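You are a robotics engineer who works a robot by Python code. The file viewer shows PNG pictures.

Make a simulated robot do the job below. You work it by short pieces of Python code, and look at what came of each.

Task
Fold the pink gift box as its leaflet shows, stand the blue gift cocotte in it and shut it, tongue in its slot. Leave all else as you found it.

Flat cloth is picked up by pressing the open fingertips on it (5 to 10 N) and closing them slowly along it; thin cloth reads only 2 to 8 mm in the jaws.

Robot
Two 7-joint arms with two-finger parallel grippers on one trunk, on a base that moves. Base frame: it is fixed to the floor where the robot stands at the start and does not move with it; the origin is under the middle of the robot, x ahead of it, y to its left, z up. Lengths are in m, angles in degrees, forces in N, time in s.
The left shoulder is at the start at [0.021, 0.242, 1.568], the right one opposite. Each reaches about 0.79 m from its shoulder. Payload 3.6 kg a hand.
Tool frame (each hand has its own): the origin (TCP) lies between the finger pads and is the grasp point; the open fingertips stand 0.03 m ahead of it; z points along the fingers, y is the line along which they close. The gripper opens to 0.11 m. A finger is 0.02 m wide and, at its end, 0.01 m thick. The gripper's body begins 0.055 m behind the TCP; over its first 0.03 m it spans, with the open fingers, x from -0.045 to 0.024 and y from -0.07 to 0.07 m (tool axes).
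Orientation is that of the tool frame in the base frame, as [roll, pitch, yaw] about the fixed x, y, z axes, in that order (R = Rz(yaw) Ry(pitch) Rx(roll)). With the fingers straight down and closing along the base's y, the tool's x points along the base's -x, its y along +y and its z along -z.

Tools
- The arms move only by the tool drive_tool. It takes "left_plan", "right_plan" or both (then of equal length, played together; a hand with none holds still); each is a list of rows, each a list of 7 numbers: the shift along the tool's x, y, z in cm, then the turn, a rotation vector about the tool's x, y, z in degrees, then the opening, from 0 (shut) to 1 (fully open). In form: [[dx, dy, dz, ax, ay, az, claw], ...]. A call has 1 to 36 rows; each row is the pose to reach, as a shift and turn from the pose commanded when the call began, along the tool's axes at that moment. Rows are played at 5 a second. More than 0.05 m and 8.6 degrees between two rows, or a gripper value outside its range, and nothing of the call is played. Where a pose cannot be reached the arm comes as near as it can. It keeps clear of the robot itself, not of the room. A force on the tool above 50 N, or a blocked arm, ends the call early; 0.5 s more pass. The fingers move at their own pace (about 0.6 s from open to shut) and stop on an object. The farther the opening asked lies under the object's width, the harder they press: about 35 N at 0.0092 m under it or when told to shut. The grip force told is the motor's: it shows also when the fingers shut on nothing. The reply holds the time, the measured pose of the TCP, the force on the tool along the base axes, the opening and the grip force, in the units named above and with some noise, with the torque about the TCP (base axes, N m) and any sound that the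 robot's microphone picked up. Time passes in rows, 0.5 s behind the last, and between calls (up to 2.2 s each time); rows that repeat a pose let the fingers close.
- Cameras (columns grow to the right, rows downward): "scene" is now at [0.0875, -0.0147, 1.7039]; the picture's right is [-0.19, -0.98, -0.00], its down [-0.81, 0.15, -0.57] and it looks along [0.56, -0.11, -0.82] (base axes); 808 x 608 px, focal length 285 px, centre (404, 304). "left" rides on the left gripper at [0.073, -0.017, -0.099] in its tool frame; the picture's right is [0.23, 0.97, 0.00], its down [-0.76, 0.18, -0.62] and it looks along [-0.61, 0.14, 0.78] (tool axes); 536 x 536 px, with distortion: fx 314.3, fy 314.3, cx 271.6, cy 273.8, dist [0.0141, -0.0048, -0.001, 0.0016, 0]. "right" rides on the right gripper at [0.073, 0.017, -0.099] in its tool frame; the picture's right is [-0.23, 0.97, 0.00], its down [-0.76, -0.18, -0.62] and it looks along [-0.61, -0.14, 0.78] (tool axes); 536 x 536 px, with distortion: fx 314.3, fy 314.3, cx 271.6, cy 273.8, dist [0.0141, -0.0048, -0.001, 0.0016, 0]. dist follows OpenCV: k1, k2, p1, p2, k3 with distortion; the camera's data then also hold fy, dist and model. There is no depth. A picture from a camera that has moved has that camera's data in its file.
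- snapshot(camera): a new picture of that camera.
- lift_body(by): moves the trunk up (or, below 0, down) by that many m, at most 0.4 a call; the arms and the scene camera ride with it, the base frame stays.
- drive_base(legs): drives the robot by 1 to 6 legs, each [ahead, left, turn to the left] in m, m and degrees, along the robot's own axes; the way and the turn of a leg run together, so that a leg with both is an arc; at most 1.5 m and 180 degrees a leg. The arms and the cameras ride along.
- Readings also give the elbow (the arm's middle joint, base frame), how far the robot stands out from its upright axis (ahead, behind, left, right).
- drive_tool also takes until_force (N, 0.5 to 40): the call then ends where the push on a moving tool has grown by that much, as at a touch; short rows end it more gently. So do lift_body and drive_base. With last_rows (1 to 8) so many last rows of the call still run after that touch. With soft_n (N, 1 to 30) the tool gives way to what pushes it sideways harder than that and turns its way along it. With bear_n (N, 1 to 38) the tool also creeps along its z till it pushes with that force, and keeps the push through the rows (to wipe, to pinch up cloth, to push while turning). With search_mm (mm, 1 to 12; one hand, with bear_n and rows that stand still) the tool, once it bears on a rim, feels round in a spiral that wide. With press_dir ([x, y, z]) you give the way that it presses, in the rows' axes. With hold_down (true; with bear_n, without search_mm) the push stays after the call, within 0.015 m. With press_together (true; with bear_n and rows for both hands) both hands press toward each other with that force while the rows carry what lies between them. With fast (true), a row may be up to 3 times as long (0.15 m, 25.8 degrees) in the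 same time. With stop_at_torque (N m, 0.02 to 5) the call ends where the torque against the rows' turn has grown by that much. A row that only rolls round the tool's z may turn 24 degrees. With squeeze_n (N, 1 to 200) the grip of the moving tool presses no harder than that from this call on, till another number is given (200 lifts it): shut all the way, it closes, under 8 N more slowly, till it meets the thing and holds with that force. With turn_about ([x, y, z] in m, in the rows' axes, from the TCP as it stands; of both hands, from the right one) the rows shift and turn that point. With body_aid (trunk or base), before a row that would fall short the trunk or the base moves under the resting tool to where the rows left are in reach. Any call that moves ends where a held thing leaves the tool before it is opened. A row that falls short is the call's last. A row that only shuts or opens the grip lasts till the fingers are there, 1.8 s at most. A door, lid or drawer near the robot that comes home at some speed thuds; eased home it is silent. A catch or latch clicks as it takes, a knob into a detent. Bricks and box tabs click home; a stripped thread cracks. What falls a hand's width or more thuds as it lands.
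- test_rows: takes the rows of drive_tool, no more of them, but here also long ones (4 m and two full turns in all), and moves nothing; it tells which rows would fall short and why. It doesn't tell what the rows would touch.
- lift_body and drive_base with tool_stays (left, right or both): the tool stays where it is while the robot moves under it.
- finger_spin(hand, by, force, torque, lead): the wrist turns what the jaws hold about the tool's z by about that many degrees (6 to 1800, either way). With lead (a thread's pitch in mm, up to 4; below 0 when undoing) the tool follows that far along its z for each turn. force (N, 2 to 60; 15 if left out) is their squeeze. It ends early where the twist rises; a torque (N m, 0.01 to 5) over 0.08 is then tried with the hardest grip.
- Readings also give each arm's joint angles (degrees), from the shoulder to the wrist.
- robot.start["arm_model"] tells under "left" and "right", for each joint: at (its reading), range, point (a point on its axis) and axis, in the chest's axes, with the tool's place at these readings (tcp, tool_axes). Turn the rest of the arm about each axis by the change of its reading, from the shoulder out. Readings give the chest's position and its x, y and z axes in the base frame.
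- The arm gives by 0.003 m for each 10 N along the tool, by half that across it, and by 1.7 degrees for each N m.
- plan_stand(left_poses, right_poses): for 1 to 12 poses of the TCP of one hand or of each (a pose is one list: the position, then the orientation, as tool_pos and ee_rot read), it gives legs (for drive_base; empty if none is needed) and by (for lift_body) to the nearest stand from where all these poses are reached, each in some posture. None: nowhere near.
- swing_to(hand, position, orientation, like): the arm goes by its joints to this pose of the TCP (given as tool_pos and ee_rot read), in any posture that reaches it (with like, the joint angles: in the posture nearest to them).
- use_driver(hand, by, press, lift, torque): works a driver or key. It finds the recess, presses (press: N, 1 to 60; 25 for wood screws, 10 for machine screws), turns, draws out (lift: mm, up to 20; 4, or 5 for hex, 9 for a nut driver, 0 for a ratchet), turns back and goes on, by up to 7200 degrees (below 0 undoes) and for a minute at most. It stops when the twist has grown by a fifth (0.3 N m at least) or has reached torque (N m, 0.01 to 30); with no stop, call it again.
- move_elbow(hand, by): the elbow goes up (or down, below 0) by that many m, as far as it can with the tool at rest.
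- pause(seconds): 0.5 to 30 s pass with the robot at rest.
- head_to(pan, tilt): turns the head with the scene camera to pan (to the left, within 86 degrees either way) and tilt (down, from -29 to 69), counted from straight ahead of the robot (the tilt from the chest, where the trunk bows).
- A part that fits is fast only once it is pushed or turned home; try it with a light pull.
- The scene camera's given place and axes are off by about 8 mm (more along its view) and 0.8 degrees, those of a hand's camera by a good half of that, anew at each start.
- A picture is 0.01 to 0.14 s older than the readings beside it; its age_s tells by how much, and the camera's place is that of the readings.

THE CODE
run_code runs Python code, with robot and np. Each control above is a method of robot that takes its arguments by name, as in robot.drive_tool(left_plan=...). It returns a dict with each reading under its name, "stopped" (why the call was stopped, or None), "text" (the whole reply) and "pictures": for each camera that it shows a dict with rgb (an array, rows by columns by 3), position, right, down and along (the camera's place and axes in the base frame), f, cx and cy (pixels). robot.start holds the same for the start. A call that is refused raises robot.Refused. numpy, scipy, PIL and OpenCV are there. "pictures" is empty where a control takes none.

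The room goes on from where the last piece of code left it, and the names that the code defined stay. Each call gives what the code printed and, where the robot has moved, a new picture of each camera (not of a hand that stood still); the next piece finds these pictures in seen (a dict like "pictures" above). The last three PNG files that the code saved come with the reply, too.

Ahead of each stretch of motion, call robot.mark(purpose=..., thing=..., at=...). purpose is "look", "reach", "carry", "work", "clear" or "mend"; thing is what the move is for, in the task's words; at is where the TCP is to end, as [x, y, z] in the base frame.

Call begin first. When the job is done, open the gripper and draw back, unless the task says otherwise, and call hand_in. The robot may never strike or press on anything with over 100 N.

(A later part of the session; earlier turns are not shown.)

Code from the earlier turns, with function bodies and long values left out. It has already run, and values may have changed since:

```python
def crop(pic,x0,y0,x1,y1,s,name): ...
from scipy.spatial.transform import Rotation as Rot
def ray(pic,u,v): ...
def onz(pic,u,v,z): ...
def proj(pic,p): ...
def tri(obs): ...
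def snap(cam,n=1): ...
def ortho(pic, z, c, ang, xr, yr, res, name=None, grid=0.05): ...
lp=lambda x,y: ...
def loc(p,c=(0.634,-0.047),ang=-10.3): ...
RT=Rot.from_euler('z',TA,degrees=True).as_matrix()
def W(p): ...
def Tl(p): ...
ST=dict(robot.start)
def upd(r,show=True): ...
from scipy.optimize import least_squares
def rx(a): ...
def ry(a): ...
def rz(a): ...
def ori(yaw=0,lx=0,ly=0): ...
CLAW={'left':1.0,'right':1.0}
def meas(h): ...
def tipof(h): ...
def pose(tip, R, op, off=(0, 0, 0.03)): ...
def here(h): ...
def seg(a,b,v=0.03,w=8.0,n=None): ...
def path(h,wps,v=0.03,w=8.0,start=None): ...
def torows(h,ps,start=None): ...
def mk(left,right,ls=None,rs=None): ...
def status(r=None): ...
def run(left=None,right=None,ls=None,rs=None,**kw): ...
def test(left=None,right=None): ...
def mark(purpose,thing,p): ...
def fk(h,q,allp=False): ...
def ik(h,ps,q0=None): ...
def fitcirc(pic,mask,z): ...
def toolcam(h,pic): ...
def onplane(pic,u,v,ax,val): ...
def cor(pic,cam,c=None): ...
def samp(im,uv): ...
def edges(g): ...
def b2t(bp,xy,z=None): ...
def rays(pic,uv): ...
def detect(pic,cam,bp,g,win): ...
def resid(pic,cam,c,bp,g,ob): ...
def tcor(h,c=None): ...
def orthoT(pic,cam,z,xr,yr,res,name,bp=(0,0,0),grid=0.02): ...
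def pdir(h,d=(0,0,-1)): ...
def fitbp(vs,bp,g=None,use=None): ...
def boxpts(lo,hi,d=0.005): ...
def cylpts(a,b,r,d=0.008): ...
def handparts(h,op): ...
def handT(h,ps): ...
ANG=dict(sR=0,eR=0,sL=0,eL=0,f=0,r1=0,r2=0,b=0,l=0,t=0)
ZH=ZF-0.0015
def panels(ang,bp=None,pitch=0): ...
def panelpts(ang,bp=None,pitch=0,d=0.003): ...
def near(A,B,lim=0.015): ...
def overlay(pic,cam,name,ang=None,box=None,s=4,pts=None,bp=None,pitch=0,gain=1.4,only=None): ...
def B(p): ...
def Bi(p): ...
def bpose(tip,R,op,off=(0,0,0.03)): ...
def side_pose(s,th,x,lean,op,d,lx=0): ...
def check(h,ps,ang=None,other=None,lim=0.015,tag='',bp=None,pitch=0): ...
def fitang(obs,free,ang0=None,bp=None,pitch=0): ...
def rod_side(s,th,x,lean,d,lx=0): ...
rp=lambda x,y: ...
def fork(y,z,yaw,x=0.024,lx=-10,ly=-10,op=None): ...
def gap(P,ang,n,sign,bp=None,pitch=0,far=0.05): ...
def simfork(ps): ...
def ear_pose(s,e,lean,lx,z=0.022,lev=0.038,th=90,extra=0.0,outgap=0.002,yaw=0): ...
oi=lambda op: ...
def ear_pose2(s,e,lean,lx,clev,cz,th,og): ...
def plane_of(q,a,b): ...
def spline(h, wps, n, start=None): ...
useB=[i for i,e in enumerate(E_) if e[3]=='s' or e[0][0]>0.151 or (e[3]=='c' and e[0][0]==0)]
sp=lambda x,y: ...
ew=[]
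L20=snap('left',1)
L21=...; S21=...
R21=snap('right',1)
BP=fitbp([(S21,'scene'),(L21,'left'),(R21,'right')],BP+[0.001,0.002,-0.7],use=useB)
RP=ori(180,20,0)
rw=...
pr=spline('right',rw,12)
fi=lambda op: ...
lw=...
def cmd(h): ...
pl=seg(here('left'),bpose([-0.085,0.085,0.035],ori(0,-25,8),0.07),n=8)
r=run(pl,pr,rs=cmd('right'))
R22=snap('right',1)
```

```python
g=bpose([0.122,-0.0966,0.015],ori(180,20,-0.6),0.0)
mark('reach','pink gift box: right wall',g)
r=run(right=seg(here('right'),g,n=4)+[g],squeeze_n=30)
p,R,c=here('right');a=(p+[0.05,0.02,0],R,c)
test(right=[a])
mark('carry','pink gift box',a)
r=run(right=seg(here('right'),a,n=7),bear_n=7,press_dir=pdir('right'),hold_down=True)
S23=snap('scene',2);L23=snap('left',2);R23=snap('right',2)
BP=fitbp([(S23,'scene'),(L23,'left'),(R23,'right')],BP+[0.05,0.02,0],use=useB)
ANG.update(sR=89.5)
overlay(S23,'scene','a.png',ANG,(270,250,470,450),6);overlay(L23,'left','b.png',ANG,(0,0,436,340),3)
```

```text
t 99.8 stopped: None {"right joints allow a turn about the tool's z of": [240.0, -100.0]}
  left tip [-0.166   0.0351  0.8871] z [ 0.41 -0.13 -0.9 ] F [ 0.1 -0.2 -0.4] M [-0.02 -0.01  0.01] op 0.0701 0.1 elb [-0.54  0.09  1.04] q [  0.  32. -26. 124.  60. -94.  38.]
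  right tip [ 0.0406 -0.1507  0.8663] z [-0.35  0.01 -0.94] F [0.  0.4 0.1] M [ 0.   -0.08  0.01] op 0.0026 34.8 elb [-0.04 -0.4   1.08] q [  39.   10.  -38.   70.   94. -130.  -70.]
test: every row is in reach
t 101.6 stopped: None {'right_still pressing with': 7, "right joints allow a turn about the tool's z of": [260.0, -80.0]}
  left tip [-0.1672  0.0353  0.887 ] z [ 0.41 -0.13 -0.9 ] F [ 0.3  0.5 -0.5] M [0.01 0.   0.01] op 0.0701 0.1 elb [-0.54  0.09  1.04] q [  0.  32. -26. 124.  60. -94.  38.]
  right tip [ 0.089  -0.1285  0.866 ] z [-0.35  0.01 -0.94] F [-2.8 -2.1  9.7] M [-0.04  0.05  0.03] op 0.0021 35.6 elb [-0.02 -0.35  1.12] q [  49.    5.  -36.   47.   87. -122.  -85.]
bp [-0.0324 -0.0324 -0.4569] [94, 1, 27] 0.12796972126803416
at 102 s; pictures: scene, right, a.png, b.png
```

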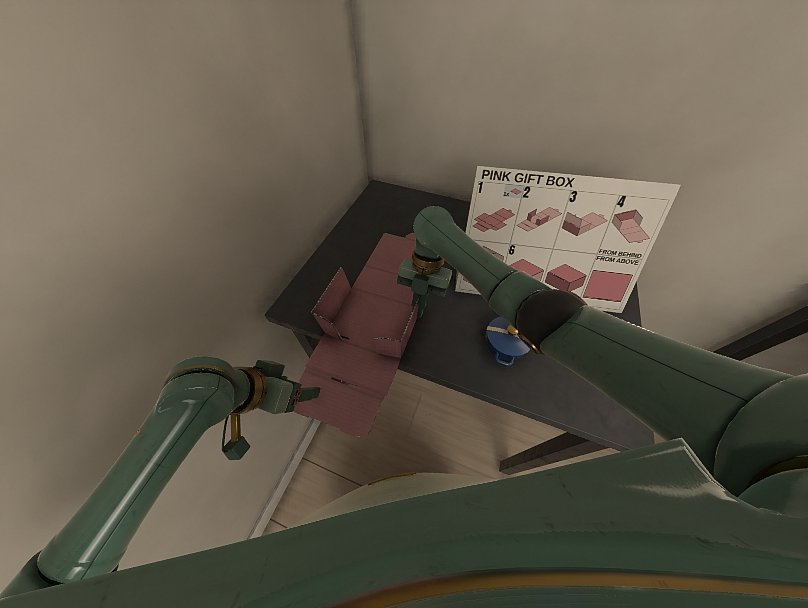

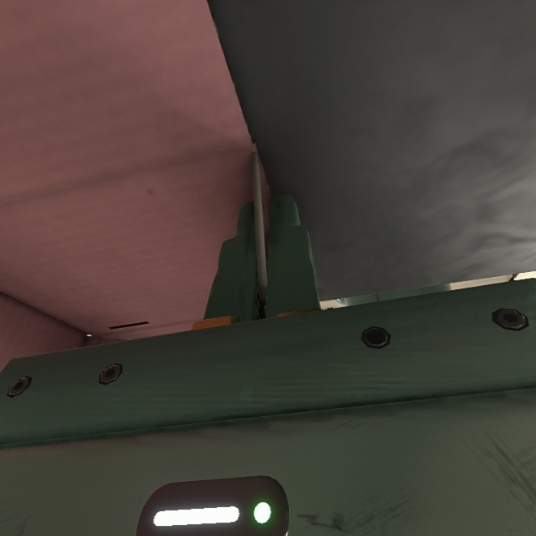

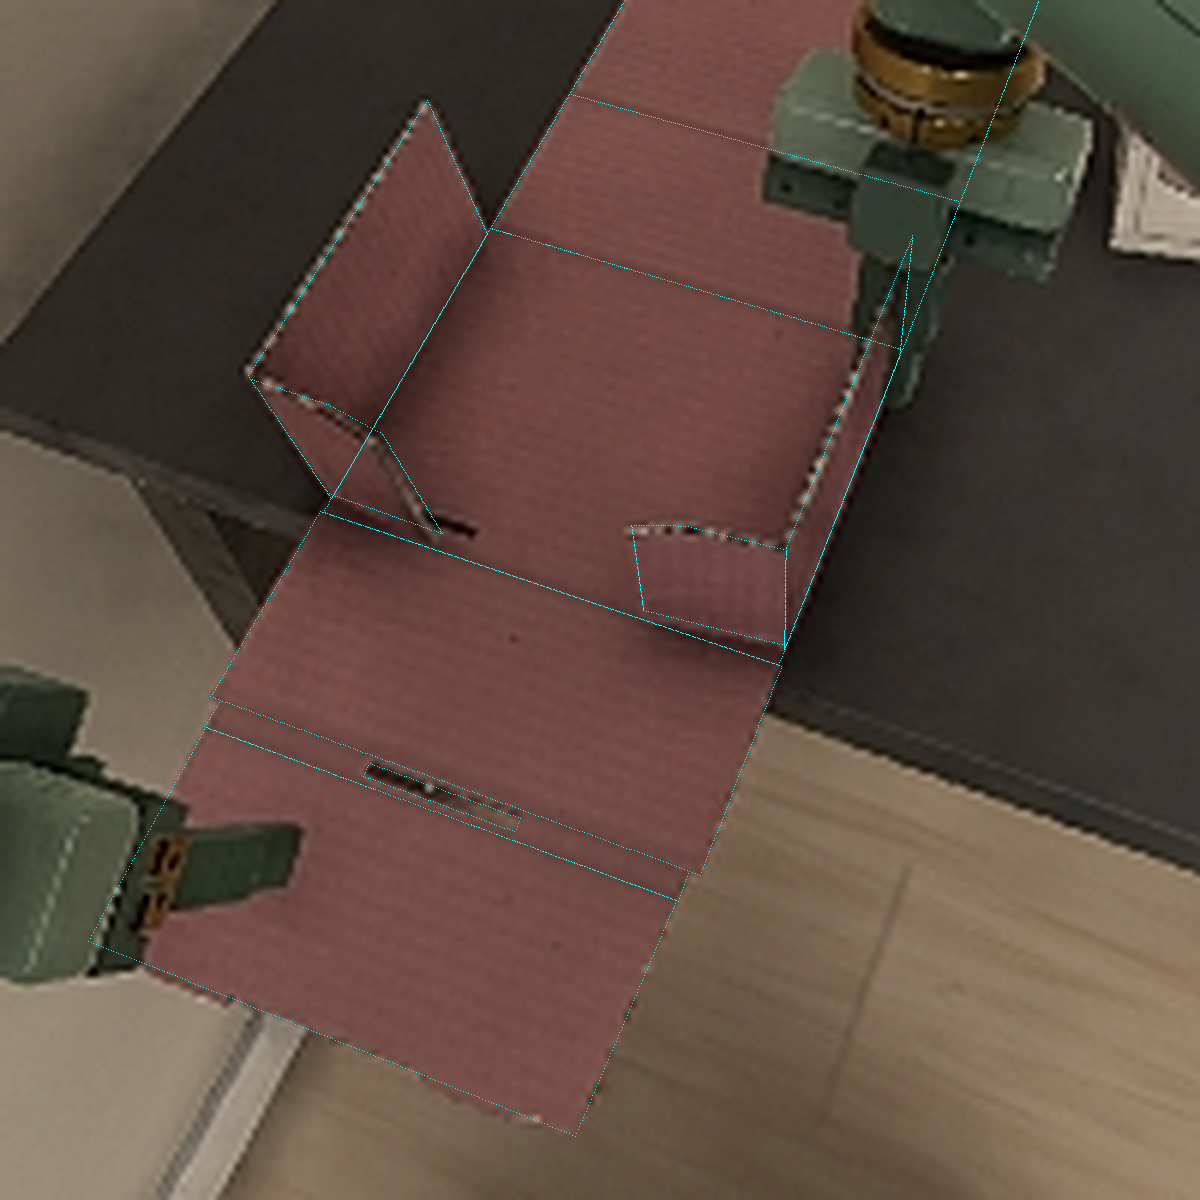

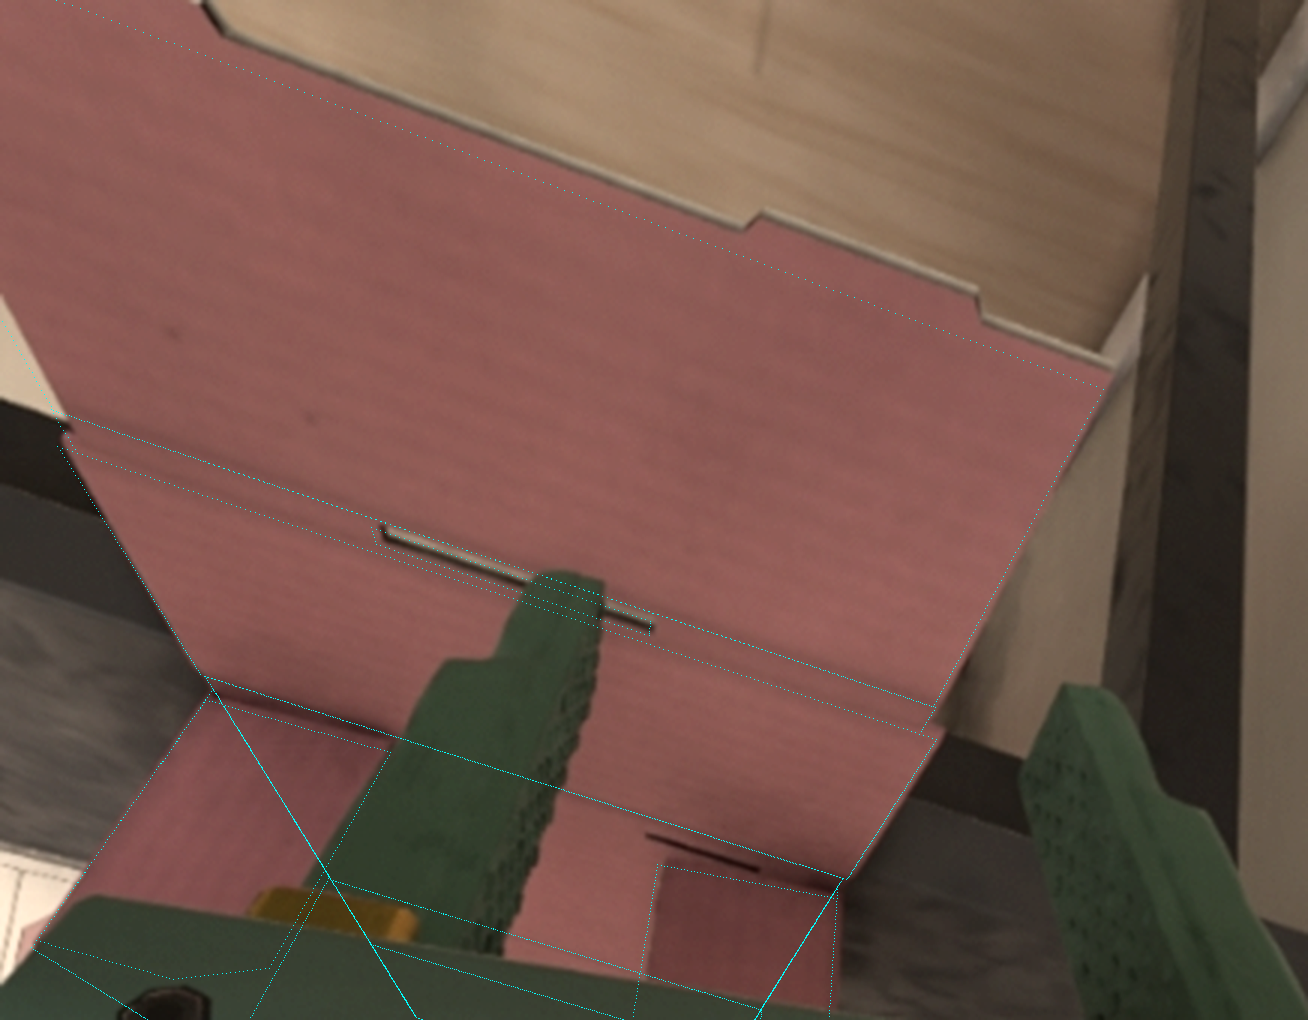

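```python
def flap_pose(f,r1,r2,d,lx,ly,yout,yin=0.03):
    A=dict(ANG,f=f,r1=r1,r2=r2);R,p,_=panels(A)['in'];n=-R[:,2];Rh=rz(BP[2])@ori(0,lx,ly)
    op=(yout-yin)/np.cos(np.radians(ly));ref=R@[-d,yin,0]+p+n*0.025
    for i in range(4):
        ps=pose(ref,Rh,op,(0,-op/2,0.03));g,c=gap(handT('left',ps)['f-'],A,'in',-1);ref=ref-n*g
    return pose(ref,Rh,op,(0,-op/2,0.03)),c,A
ft=[(-3,0,0,.066,-45,3,.12),(0,0,0,.063,-45,3,.12),(8,4,3,.060,-45,5,.12),(16,8,6,.056,-45,8,.12),(24,12,10,.052,-43,10,.12),(33,16,13,.049,-40,13,.12),(42,21,17,.046,-36,17,.12),(51,25,21,.044,-31,21,.12),(60,30,25,.043,-26,25,.12),(68,34,28,.043,-22,28,.119),(75,37,31,.043,-18,30,.117)]
fw=[]
for row in ft:
    w,c,A=flap_pose(*row);fw.append(w);op=w[2]*.11;print(row[0],c,'in',Bi(w[0]+w[1]@[0,-op/2,.03]),'out',Bi(w[0]+w[1]@[0,op/2,.03]),round(op,3),end=' ');check('left',w,A)
ap=[bpose([-0.178,0.035,0.022],ori(0,-36,5),0.085,fi(0.085)),bpose([-0.19,0.03,-0.004],ori(0,-43,3),0.09,fi(0.09)),fw[0]]
pa=spline('left',ap,8)
for w in pa: check('left',w,ANG)
test(pa+path('left',fw[1:],v=0.02,start=fw[0]))
```

```text
-3 [-0.0793  0.0175] in [-0.1581  0.03   -0.0403] out [-0.1581  0.12   -0.045 ] 0.09  |hand  |env  |box f-/in:1
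0 [-0.08    0.0176] in [-0.157   0.03   -0.0333] out [-0.157  0.12  -0.038] 0.09  |hand  |env  |box f-/in:2
8 [-0.0795  0.0184] in [-0.1574  0.03    0.005 ] out [-0.1574  0.12   -0.0029] 0.09  |hand  |env  |box f-/in:2
16 [-0.079   0.0246] in [-0.1477  0.03    0.0391] out [-0.1477  0.12    0.0265] 0.091  |hand  |env  |box f-/in:1
24 [-0.0787  0.0256] in [-0.13    0.03    0.0688] out [-0.13    0.12    0.0529] 0.091  |hand  |env  |box f-/in:1
33 [-0.0527  0.0227] in [-0.1106  0.03    0.0911] out [-0.1106  0.12    0.0703] 0.092  |hand  |env  |box f-/in:2
42 [-0.0527  0.0231] in [-0.0854  0.03    0.1087] out [-0.0854  0.12    0.0812] 0.094  |hand  |env  |box f-/in:2
51 [-0.0498  0.0318] in [-0.0589  0.03    0.12  ] out [-0.0589  0.12    0.0854] 0.096  |hand  |env  |box f-/in:2
60 [-0.0504  0.0319] in [-0.0305  0.03    0.1252] out [-0.0305  0.12    0.0833] 0.099  |hand  |env  |box f-/in:2
68 [-0.0515  0.0318] in [-0.0061  0.03    0.1248] out [-0.0061  0.119   0.0775] 0.101  |hand  |env  |box f-/in:2
75 [-0.0522  0.0315] in [0.0139 0.03   0.1203] out [0.0139 0.117  0.0701] 0.1  |hand  |env  |box f-/in:2
 |hand  |env  |box 
 |hand  |env  |box 
 |hand  |env  |box 
 |hand  |env  |box 
 |hand  |env  |box 
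 |hand  |env  |box 
 |hand  |env  |box 
 |hand  |env  |box f-/in:7
test: every row is in reach
at 102 s; pictures: scene
```

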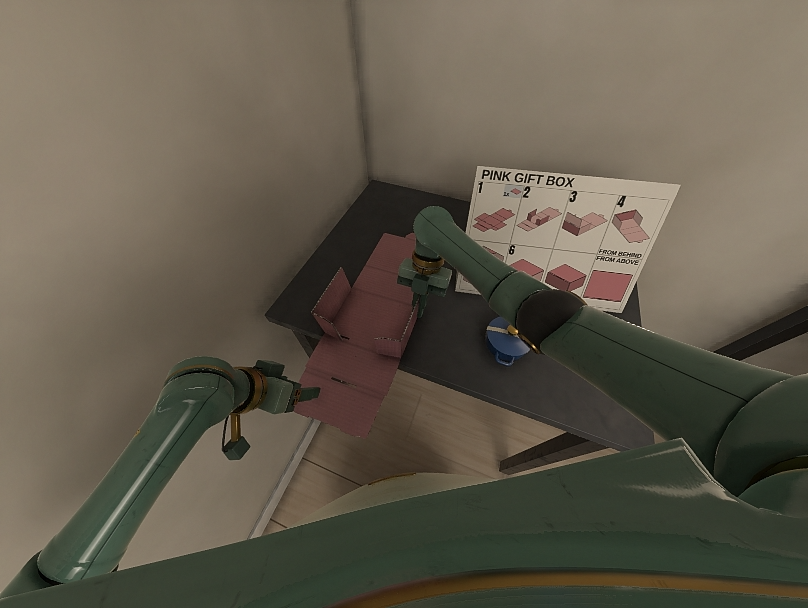

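```python
mark('reach','pink gift box: front wall',fw[0])
r=run(pa)
if not r['stopped']:
    mark('work','pink gift box: front wall',fw[8])
    r=run(path('left',fw[1:9],v=0.018))
S24=snap('scene',2);L24=snap('left',2)
A=dict(ANG,f=60,r1=30,r2=25)
overlay(S24,'scene','a.png',A,(270,250,470,450),6);overlay(L24,'left','b.png',A,(0,0,436,340),3)
```

```text
t 103.6 stopped: None {'right_still pressing with': 7, "left joints allow a turn about the tool's z of": [310.0, -120.0]}
  left tip [-0.1863  0.0444  0.8075] z [ 0.71 -0.05 -0.7 ] F [-0.2 -0.   0.9] M [-0.02  0.02 -0.02] op 0.0897 0.1 elb [-0.62  0.05  1.05] q [-19.  31. -23. 111.  32. -37.   8.]
  right tip [ 0.0904 -0.1294  0.8657] z [-0.35  0.01 -0.94] F [0.7 0.6 4.8] M [0.05 0.1  0.03] op 0.0021 35.3 elb [-0.02 -0.35  1.12] q [  49.    5.  -36.   48.   87. -122.  -85.]
t 107.4 stopped: None {'right_still pressing with': 7, "left joints allow a turn about the tool's z of": [210.0, -130.0]}
  left tip [-0.0659  0.0414  0.9552] z [ 0.44 -0.39 -0.81] F [-1.4 -0.2 -0.6] M [ 0.   -0.02 -0.05] op 0.0995 0.1 elb [-0.44  0.14  1.07] q [ 24.  30. -30. 108.  86. -94.  41.]
  right tip [ 0.0908 -0.1292  0.8655] z [-0.35  0.01 -0.94] F [-1.1  0.4  5.7] M [ 0.01  0.02 -0.16] op 0.0021 35.1 elb [-0.02 -0.35  1.12] q [  49.    5.  -36.   47.   86. -121.  -84.]
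at 107 s; pictures: scene, left, a.png, b.png
```

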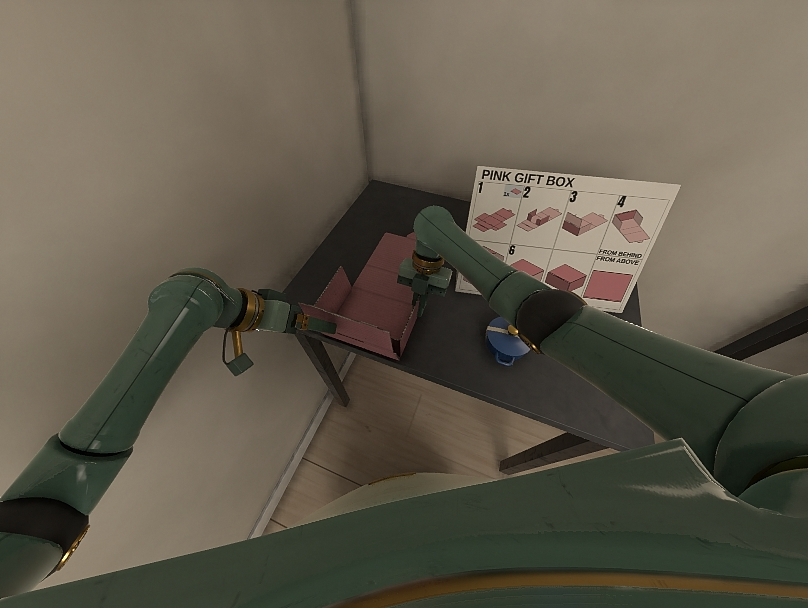

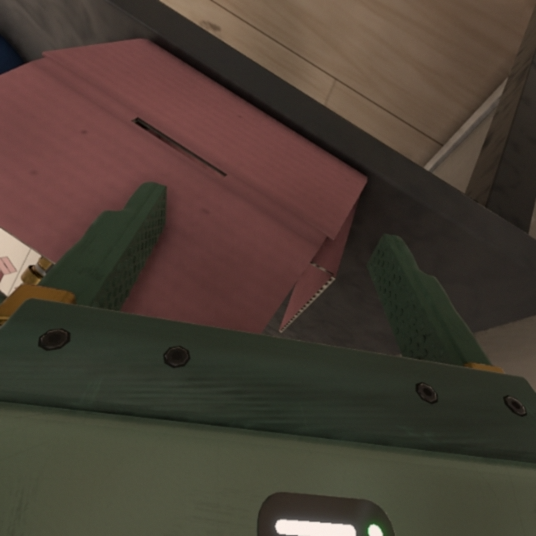

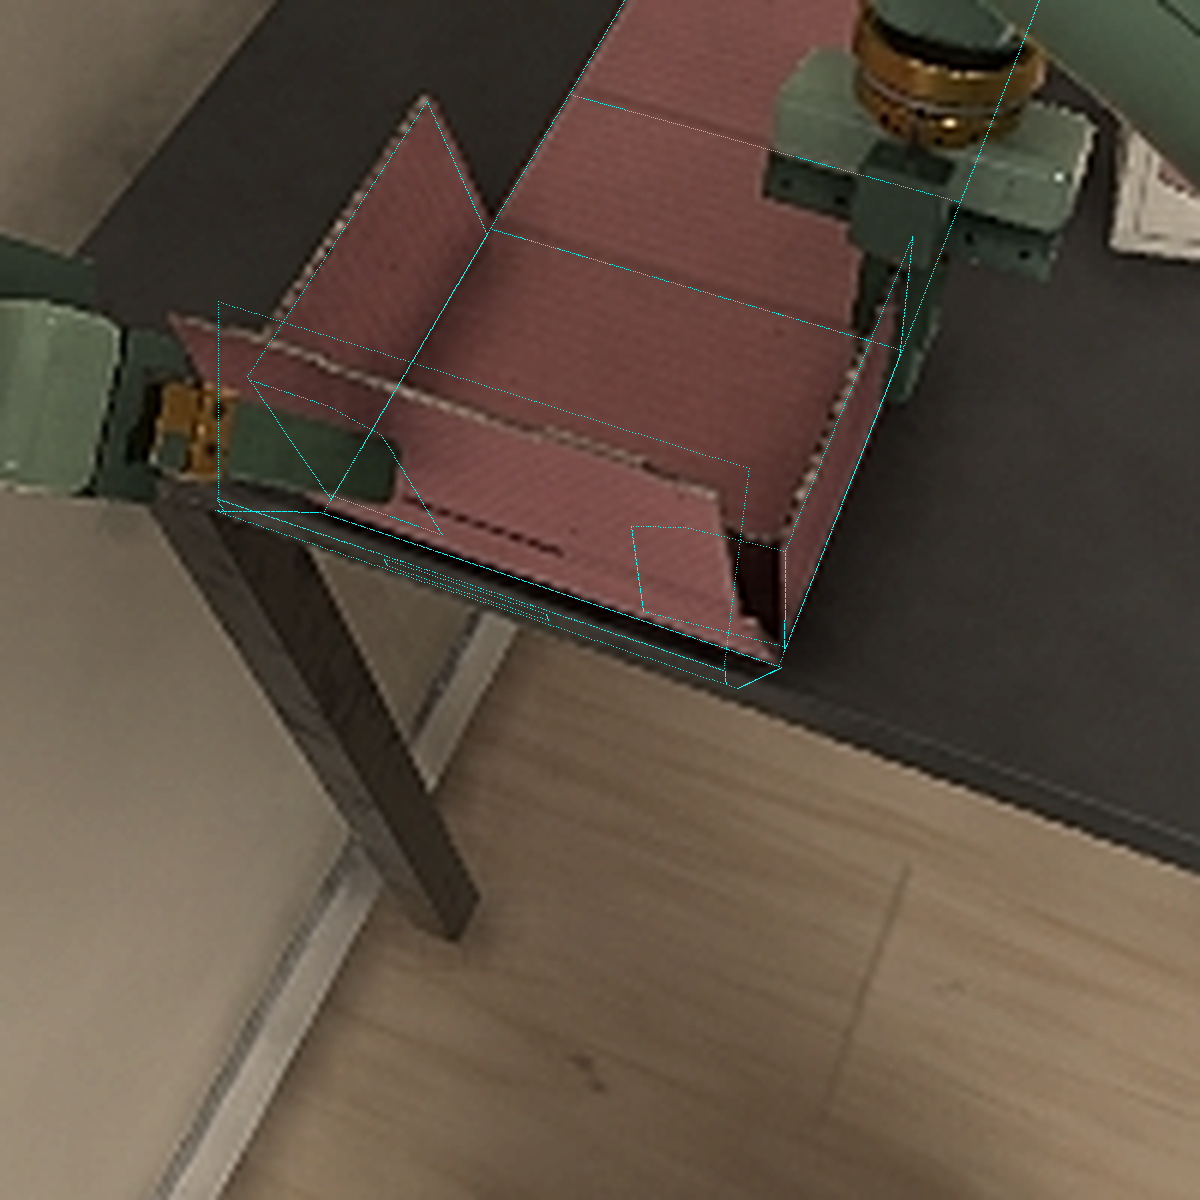

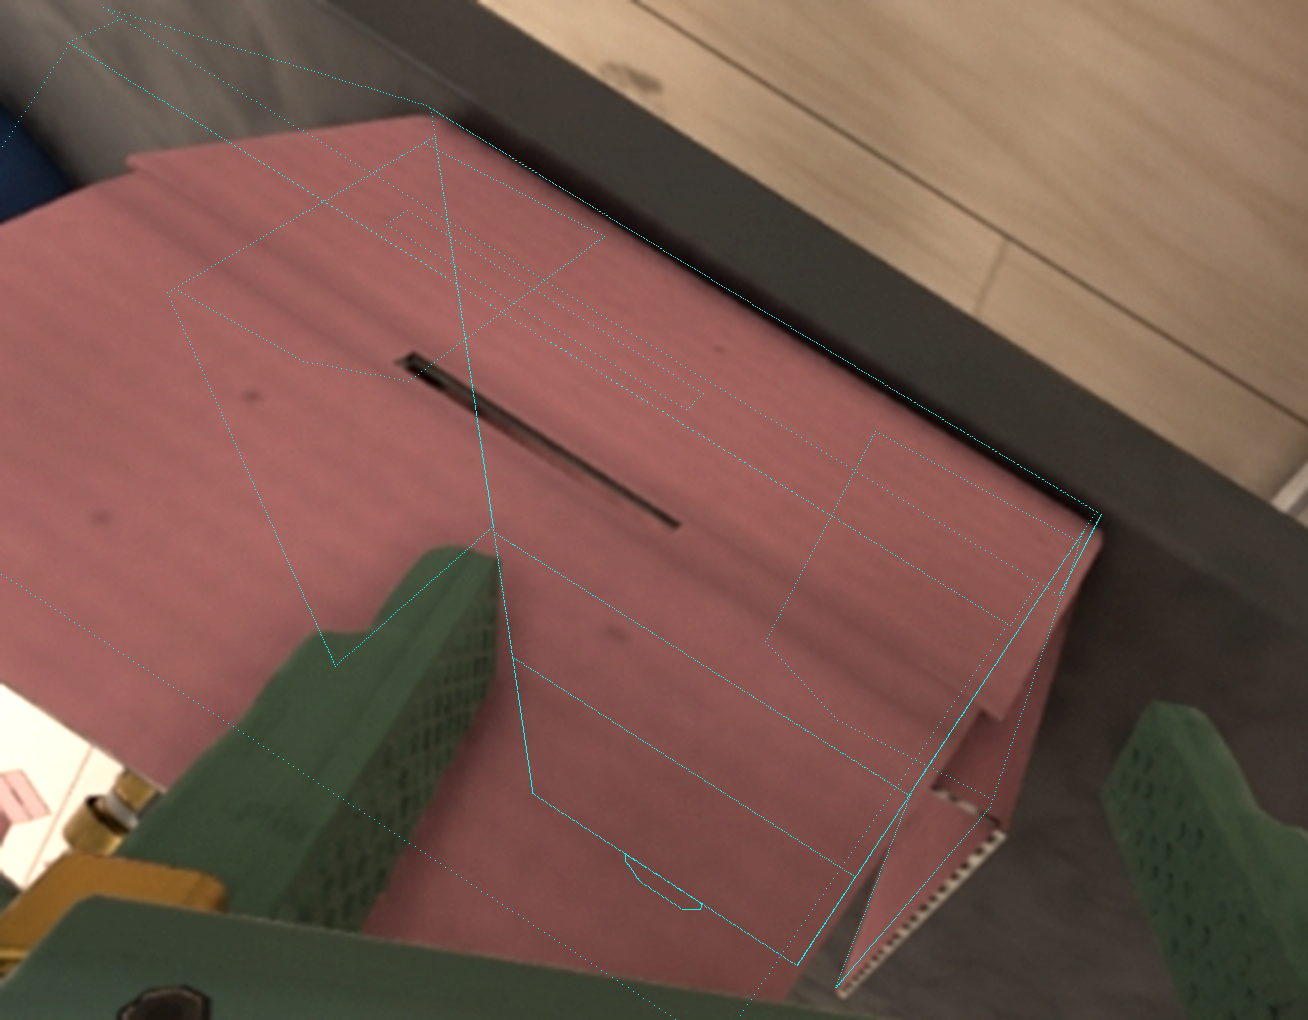

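```python
_panels0=panels
TILT=np.zeros(3)   # dz, pitch(front up +), roll(left up +) about the pinched place
def panels(ang,bp=None,pitch=0,tilt=None):
    bp=BP if bp is None else bp;t=TILT if tilt is None else tilt;out=_panels0(ang,bp,pitch)
    if np.any(t):
        c=rz(bp[2])@[0.149,-0.0962,0]+[bp[0],bp[1],ZH];Q=rz(bp[2])@ry(t[1])@rx(t[2])@rz(-bp[2])
        out={n:(Q@R,c+Q@(p-c)+[0,0,t[0]],poly) for n,(R,p,poly) in out.items()}
    return out
def fitall(obs,free,ang0,sig=(0.003,0.003,1.0,0.0003,1.0,1.0),lines=()):
    A=dict(ang0);n=len(free);qs={id(o[0]):cor(o[0],o[1]) for o in list(obs)+list(lines)}
    def f(x):
        P=panels(dict(A,**dict(zip(free,x))),x[n:n+3],0,x[n+3:]);r=[]
        for pic,cam,uv,nm,xy in obs:
            R,p,_=P[nm];r+=list((proj(qs[id(pic)],R@np.array([*xy,0][:3])+p)-uv)/(0.5 if cam=='scene' else 1.5))
        for pic,cam,uv,nm,a,b in lines:
            R,p,_=P[nm];u=proj(qs[id(pic)],np.array([[*a,0][:3],[*b,0][:3]])@R.T+p);d=(u[1]-u[0])/np.linalg.norm(u[1]-u[0]);e=np.array(uv)-u[0];r.append((d[0]*e[1]-d[1]*e[0])/(0.5 if cam=='scene' else 1.5))
        return np.r_[r,(x[n:]-np.r_[BP,0,0,0])/sig,(x[:n]-[A[k] for k in free])/20]
    s=least_squares(f,np.r_[[A[k] for k in free],BP,0,0,0],loss='soft_l1',x_scale=np.r_[[1]*n,.001,.001,1,.001,1,1]);x=s.x
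    A.update({k:round(float(v),1) for k,v in zip(free,x)});print({k:A[k] for k in free},'bp',x[n:n+3],'tilt',x[n+3:],'res',s.fun[:-6-n].round(1));return A,x[n:n+3],x[n+3:]
lp=lambda x,y:(x/3,y/3);sp=lambda x,y:(270+x/6,250+y/6)
obs=[(L24,'left',lp(126,158),'f',(-.0845,-.0975,-.0015)),(L24,'left',lp(1001,720),'f',(-.0845,.0975,-.0015)),(L24,'left',lp(1004,833),'sL',(0,.083)),(L24,'left',lp(840,994),'sL',(.1425,.083)),(L24,'left',lp(1103,535),'f',(0,.0975,-.0015)),(L24,'left',lp(432,115),'f',(0,-.0975,-.0015)),
 (S24,'scene',sp(168,314),'in',(-.0803,.0905)),(S24,'scene',sp(717,495),'in',(-.0803,-.0905)),(S24,'scene',sp(424,95),'sL',(.1425,.083)),(S24,'scene',sp(782,542),'sR',(0,-.083)),(S24,'scene',sp(490,228),'floor',(.1526,.0962))]
A,bp_,tl_=fitall(obs,['f','r1','r2','sL'],dict(ANG,f=75,r1=6,r2=5),lines=[(L24,'left',lp(0,683),'in',(-.0803,-.03),(-.0803,.03))])
print(gap(handT('left',here('left'))['f-'],A,'in',-1,bp_))
```

```text
{'f': 74.9, 'r1': 6.2, 'r2': 4.4, 'sL': 78.7} bp [-0.0299 -0.0298 -0.9916] tilt [-0.0001  0.2695  0.1853] res [-1.5  0.1 -1.2 -0.5 -0.4 -0.4  0.4  0.7  0.6 -1.4  0.6 -0.6 -0.8 -0.4 -0.4 -0.3 -0.1 -1.  -0.2 -0.3  0.4 -2.1  0.5]
(np.float64(7.408928653191717e-05), array([-0.0417,  0.0192]))
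at 107 s; pictures: none, as the robot has not moved
```

```python
BP=bp_.copy();ANG.update(A)
def flap2(f,r1,r2,d,lx,ly,yaw,sL,yin=0.027):
    A=dict(ANG,f=f,r1=r1,r2=r2,sL=sL);R,p,_=panels(A)['in'];n=-R[:,2];Rh=rz(BP[2])@ori(yaw,lx,ly)
    op=0.09;ref=R@[-d,yin,0]+p+n*0.025
    for i in range(6):
        ps=pose(ref,Rh,op,(0,-op/2,0.03));g,c=gap(handT('left',ps)['f-'],A,'in',-1);ref=ref-n*g
    for i in range(6):
        ps=pose(ref,Rh,op,(0,-op/2,0.03));g,c2=gap(handT('left',ps)['f+'],A,'sL',-1)
        if g is None: op+=0.004
        else: op-=g/np.cos(np.radians(ly))*0.9
    op=min(op,0.11)
    return pose(ref,Rh,op,(0,-op/2,0.03)),c,c2,A
def plan_flap(ft):
    fw=[]
    for row in ft:
        w,c,c2,A=flap2(*row);fw.append(w);op=w[2]*.11;print(row[:3],c,c2,'in',Bi(w[0]+w[1]@[0,-op/2,.03]),'out',Bi(w[0]+w[1]@[0,op/2,.03]),round(op,4),end=' ');check('left',w,A)
    return fw
fw=plan_flap([(81,7,5,.037,-25,29,-4,72),(87,8,6,.037,-23,33,-8,73),(91,11,8,.037,-21,35,-11,76),(92,15,11,.037,-20,37,-12,83),(92,19,14,.037,-19,38,-12,89)])
test(path('left',fw,v=0.01))
```

```text
(81, 7, 5) [-0.0415  0.0284] None in [-0.0217  0.027   0.1305] out [-0.0148  0.1245  0.0801] 0.11  |hand  |env  |box f-/in:2
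(87, 8, 6) [-0.0427  0.0279] [0.0035 0.0826] in [-0.0058  0.027   0.132 ] out [0.0083 0.1216 0.0777] 0.11  |hand  |env  |box f+/eL:2 f+/sL:2 f-/in:2
(91, 11, 8) [-0.0439  0.0275] [0.0261 0.0824] in [0.0082 0.027  0.1315] out [0.0272 0.1173 0.0772] 0.1071  |hand  |env  |box f+/sL:2 f-/in:2
(92, 15, 11) [-0.0448  0.0274] [0.0383 0.0826] in [0.0166 0.027  0.1298] out [0.0357 0.1074 0.0779] 0.0976  |hand  |env  |box f+/sL:2 f-/in:2
(92, 19, 14) [-0.0454  0.0273] [0.0241 0.0749] in [0.0224 0.027  0.1275] out [0.0399 0.0993 0.0786] 0.089  |hand  |env  |box f+/sL:2 f-/in:2
test: every row is in reach
at 107 s; pictures: scene
```

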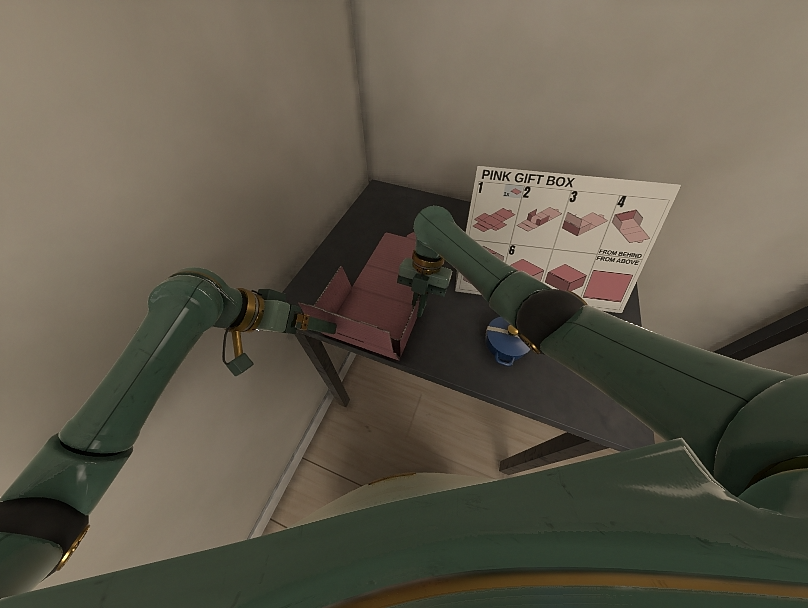

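```python
fw=plan_flap([(81,7,5,.037,-25,29,-4,72),(87,8,6,.036,-23,33,-8,73),(91,11,8,.035,-21,35,-11,76),(92,15,11,.035,-20,37,-12,83),(92,20,15,.035,-19,38,-12,89)])
e=ik('left',fw[-1]);print(e)
if e[2][1]<0.18:
    mark('work','pink gift box: front wall',fw[-1])
    r=run(path('left',fw,v=0.01),until_force=10)
    S25=snap('scene',2);L25=snap('left',2);R25=snap('right',2)
    A=dict(ANG,f=92,r1=20,r2=15,sL=89)
    overlay(S25,'scene','a.png',A,(270,230,470,400),7);overlay(L25,'left','b.png',A,(0,0,476,340),3)
```

```text
(81, 7, 5) [-0.0415  0.0284] None in [-0.0217  0.027   0.1305] out [-0.0148  0.1245  0.0801] 0.11  |hand  |env  |box f-/in:2
(87, 8, 6) [-0.0417  0.0279] [0.0051 0.0825] in [-0.006  0.027  0.131] out [0.008  0.1214 0.0769] 0.1097  |hand  |env  |box f+/eL:2 f+/sL:2 f-/in:2
(91, 11, 8) [-0.0419  0.0275] [0.0291 0.0822] in [0.0075 0.027  0.1296] out [0.0265 0.1171 0.0755] 0.1068  |hand  |env  |box f+/sL:2 f-/in:2
(92, 15, 11) [-0.0428  0.0274] [0.0373 0.081 ] in [0.0157 0.027  0.128 ] out [0.0347 0.1072 0.0763] 0.0973  |hand  |env  |box f+/sL:2 f-/in:2
(92, 20, 15) [-0.0436  0.0273] [0.0244 0.0725] in [0.0228 0.027  0.1251] out [0.0403 0.0993 0.0762] 0.089  |hand  |env  |box f+/sL:2 f-/in:2
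(array([  38.,   18.,  -31.,   79.,  101., -101.,   21.]), 0.0, array([-0.35,  0.12,  1.08]), array([-0.07,  0.16,  1.12]))
t 111.0 stopped: None {'right_still pressing with': 7, "left joints allow a turn about the tool's z of": [190.0, -150.0]}
  left tip [0.0039 0.0336 0.9532] z [ 0.31 -0.58 -0.75] F [-2.4  1.8  1.7] M [-0.06 -0.04 -0.11] op 0.0891 1.1 elb [-0.35  0.13  1.09] q [ 39.  20. -33.  79. 102. -99.  22.]
  right tip [ 0.0922 -0.1294  0.8656] z [-0.35  0.01 -0.94] F [2.7 1.6 6.3] M [ 0.05  0.08 -0.26] op 0.0021 34.8 elb [-0.02 -0.35  1.12] q [  49.    5.  -36.   48.   86. -121.  -84.]
at 111 s; pictures: scene, left, a.png, b.png
```

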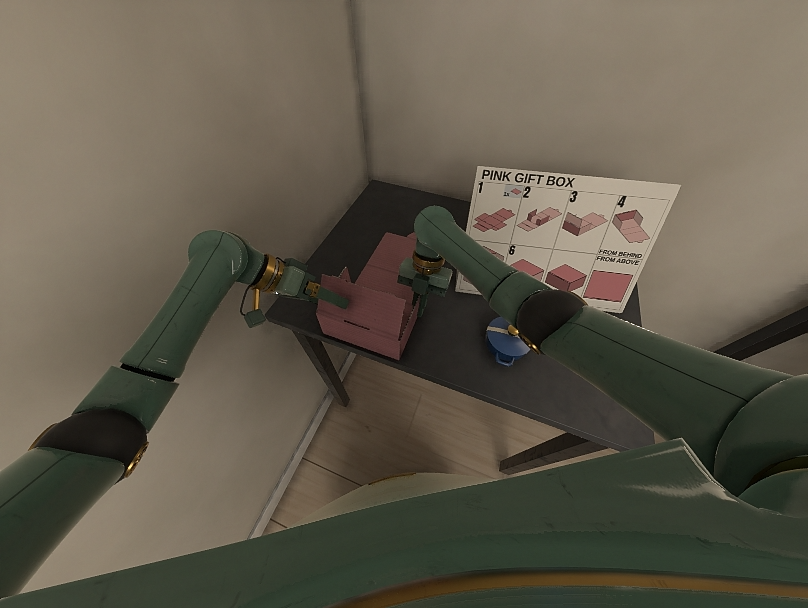

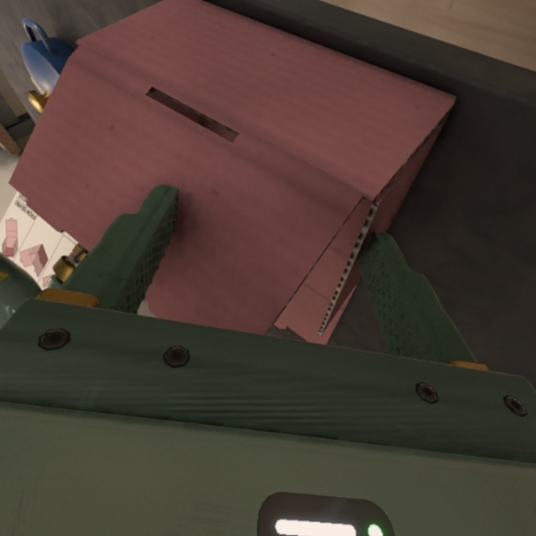

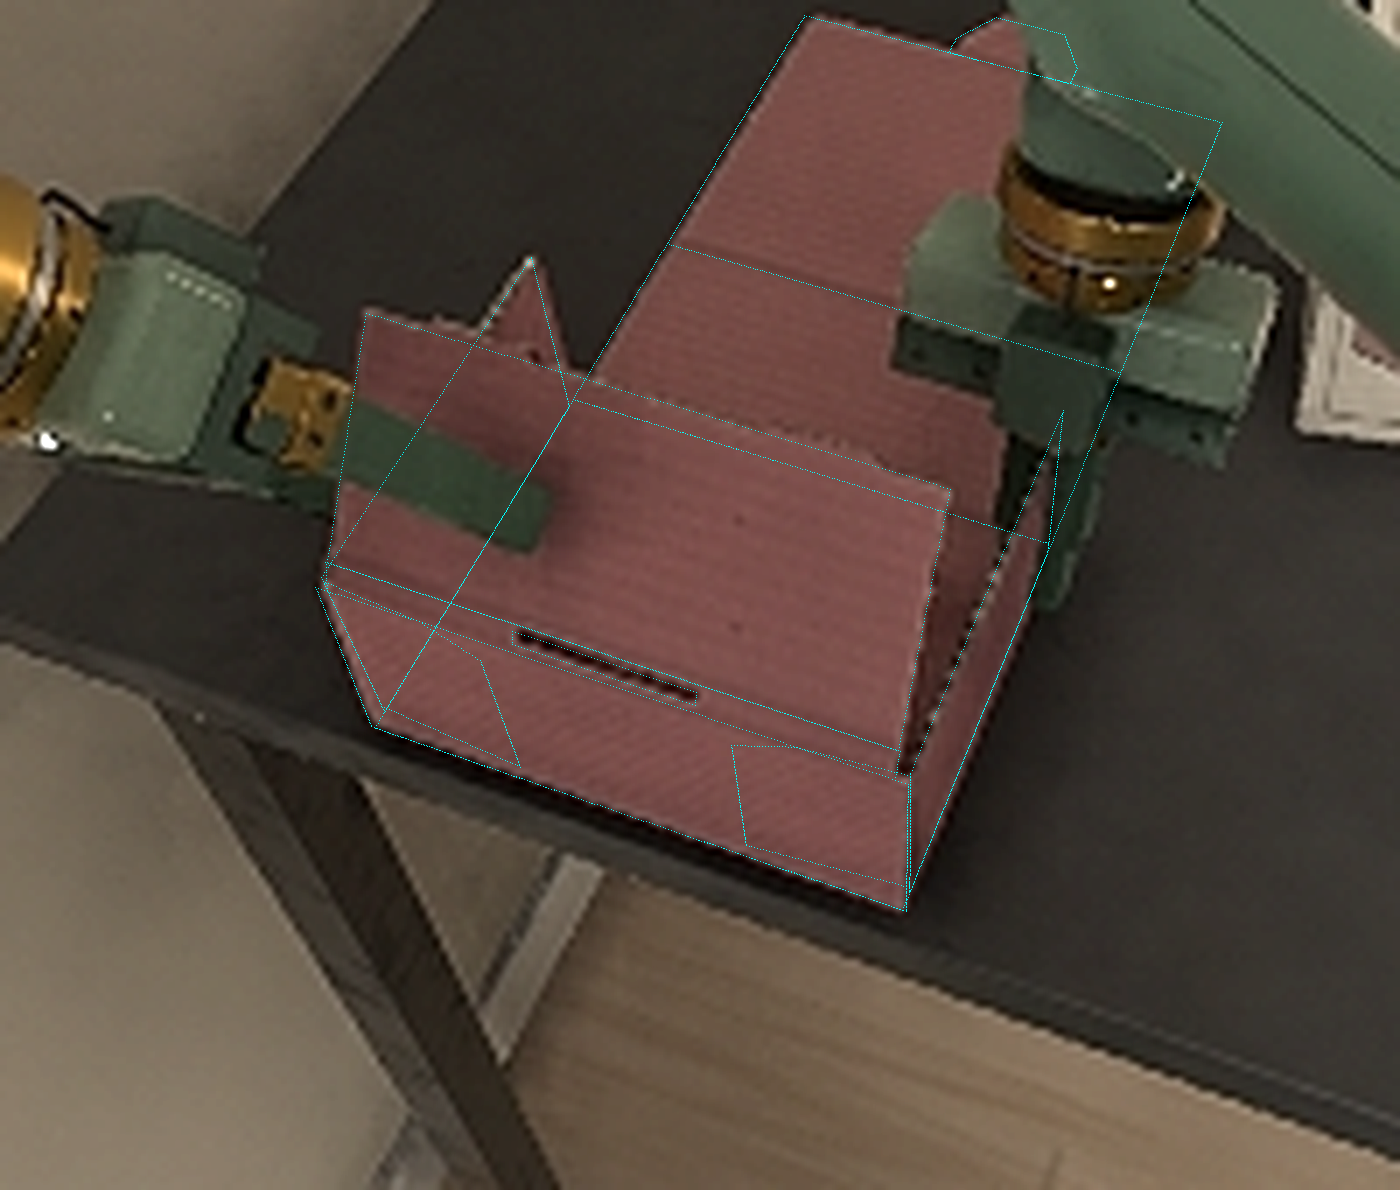

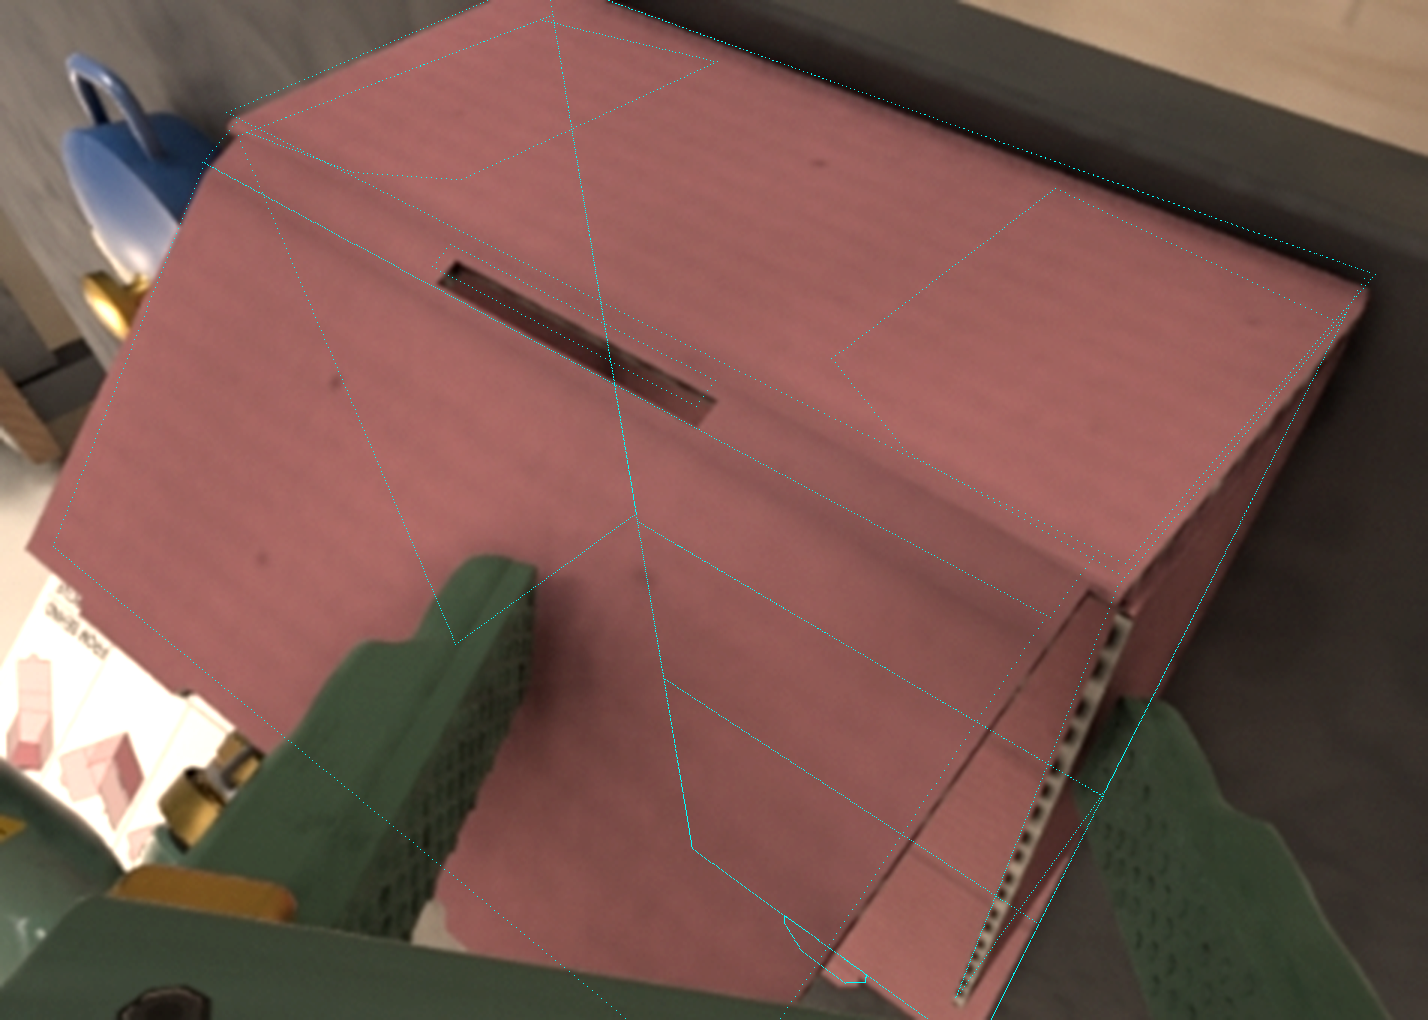

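```python
BP=BP+[0.0012,0.0003,-0.1]
fw=plan_flap([(92,28,22,.038,-18,36,-10,89.3),(92,37,30,.043,-16,31,-8,89.3),(92,46,38,.048,-13,24,-5,89.3),(92,55,46,.052,-10,17,-3,89.3),(91,63,55,.054,-7,11,0,89.3),(90,71,64,.054,-4,6,0,89.3),(90,78,72,.053,-1,3,0,89.3),(90,82,82,.052,2,2,0,89.3),(90,82,91,.051,3,2,0,89.3),(90,85,95,.05,3,2,0,89.3)])
test(path('left',fw,v=0.01))
```

```text
(92, 28, 22) [-0.0475  0.0274] [0.0339 0.0695] in [0.0356 0.027  0.1194] out [0.0499 0.0989 0.0729] 0.0868  |hand  |env  |box f+/sL:2 f-/in:2
(92, 37, 30) [-0.053   0.0272] [0.0442 0.0664] in [0.0492 0.027  0.1088] out [0.0603 0.0987 0.0694] 0.0826  |hand  |env  |box f+/sL:2 f-/in:2
(92, 46, 38) [-0.0381  0.0269] [0.049  0.0643] in [0.0587 0.027  0.0969] out [0.0654 0.0986 0.0667] 0.078  |hand  |env  |box f+/sL:2 f-/in:2
(92, 55, 46) [-0.0428  0.027 ] [0.0711 0.0633] in [0.064  0.027  0.0826] out [0.0679 0.0985 0.0614] 0.0746  |hand  |env  |box f+/sL:2 f-/in:2
(91, 63, 55) [-0.0459  0.0268] [0.0456 0.053 ] in [0.0621 0.027  0.0681] out [0.0621 0.0986 0.0542] 0.0729  |hand  |env  |box f+/sL:2 f-/in:2 f+/in:6
(90, 71, 64) [-0.0474  0.0269] [0.0384 0.0466] in [0.055  0.027  0.0548] out [0.055  0.0983 0.0473] 0.0717  |hand  |env  |box f+/sL:2 f-/in:2 f+/in:5
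(90, 78, 72) [-0.0482  0.027 ] [0.0295 0.0406] in [0.0461 0.027  0.0445] out [0.0461 0.0982 0.0408] 0.0713  |hand  |env  |box f+/sL:2 f-/in:2 f+/in:5
(90, 82, 82) [-0.0489  0.027 ] [0.0392 0.0348] in [0.0358 0.027  0.0376] out [0.0358 0.0981 0.0351] 0.0712  |hand  |env  |box f+/sL:2 f-/in:2 f+/in:5
(90, 82, 91) [-0.0493  0.027 ] [0.0318 0.0323] in [0.0284 0.027  0.0353] out [0.0284 0.0981 0.0328] 0.0712  |hand  |env  |box f+/sL:2 f-/in:2 f+/in:5
(90, 85, 95) [-0.0494  0.0252] [0.0258 0.031 ] in [0.0224 0.027  0.034 ] out [0.0224 0.0981 0.0315] 0.0711  |hand  |env  |box f+/sL:2 f-/in:2 f-/rim:4 f+/in:5 f+/eL:6 f+/rim:8
test: every row is in reach
at 111 s; pictures: scene
```

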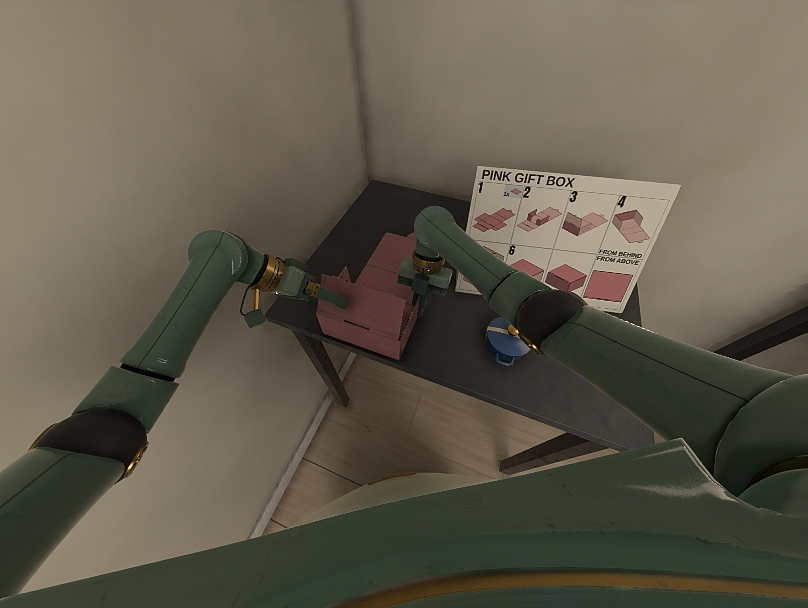

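```python
def reop(w,op):
    o=w[2]*.11;t=w[0]+w[1]@[0,o/2,0.03];return pose(t,w[1],op,(0,op/2,0.03))
ops=[0.0857,0.0823,0.078]+[0.0742]*7
fw2=[reop(w,o) for w,o in zip(fw,ops)]
ps=path('left',fw2[:5],v=0.02,w=8.5);print(len(ps))
mark('work','pink gift box: inner wall',fw2[4])
r=run(ps,until_force=10)
S26=snap('scene',2);L26=snap('left',2);R26=snap('right',2)
A=dict(ANG,f=91,r1=63,r2=55,sL=89)
overlay(S26,'scene','a.png',A,(270,230,470,400),7);overlay(L26,'left','b.png',A,(0,0,476,340),3)
```

```text
5
t 113.7 stopped: None {'right_still pressing with': 7, "left joints allow a turn about the tool's z of": [210.0, -130.0]}
  left tip [0.0342 0.0325 0.9133] z [ 0.12 -0.2  -0.97] F [-0.4  0.8  4.6] M [-0.19  0.07 -0.02] op 0.0747 0.1 elb [-0.28  0.1   1.12] q [  51.    9.  -49.   67.   83. -106.   42.]
  right tip [ 0.0923 -0.1297  0.8656] z [-0.35  0.01 -0.94] F [3.  1.2 8.3] M [-0.05  0.03 -0.28] op 0.0021 35.4 elb [-0.02 -0.35  1.12] q [  49.    5.  -36.   47.   86. -121.  -84.]
at 114 s; pictures: scene, left, a.png, b.png
```

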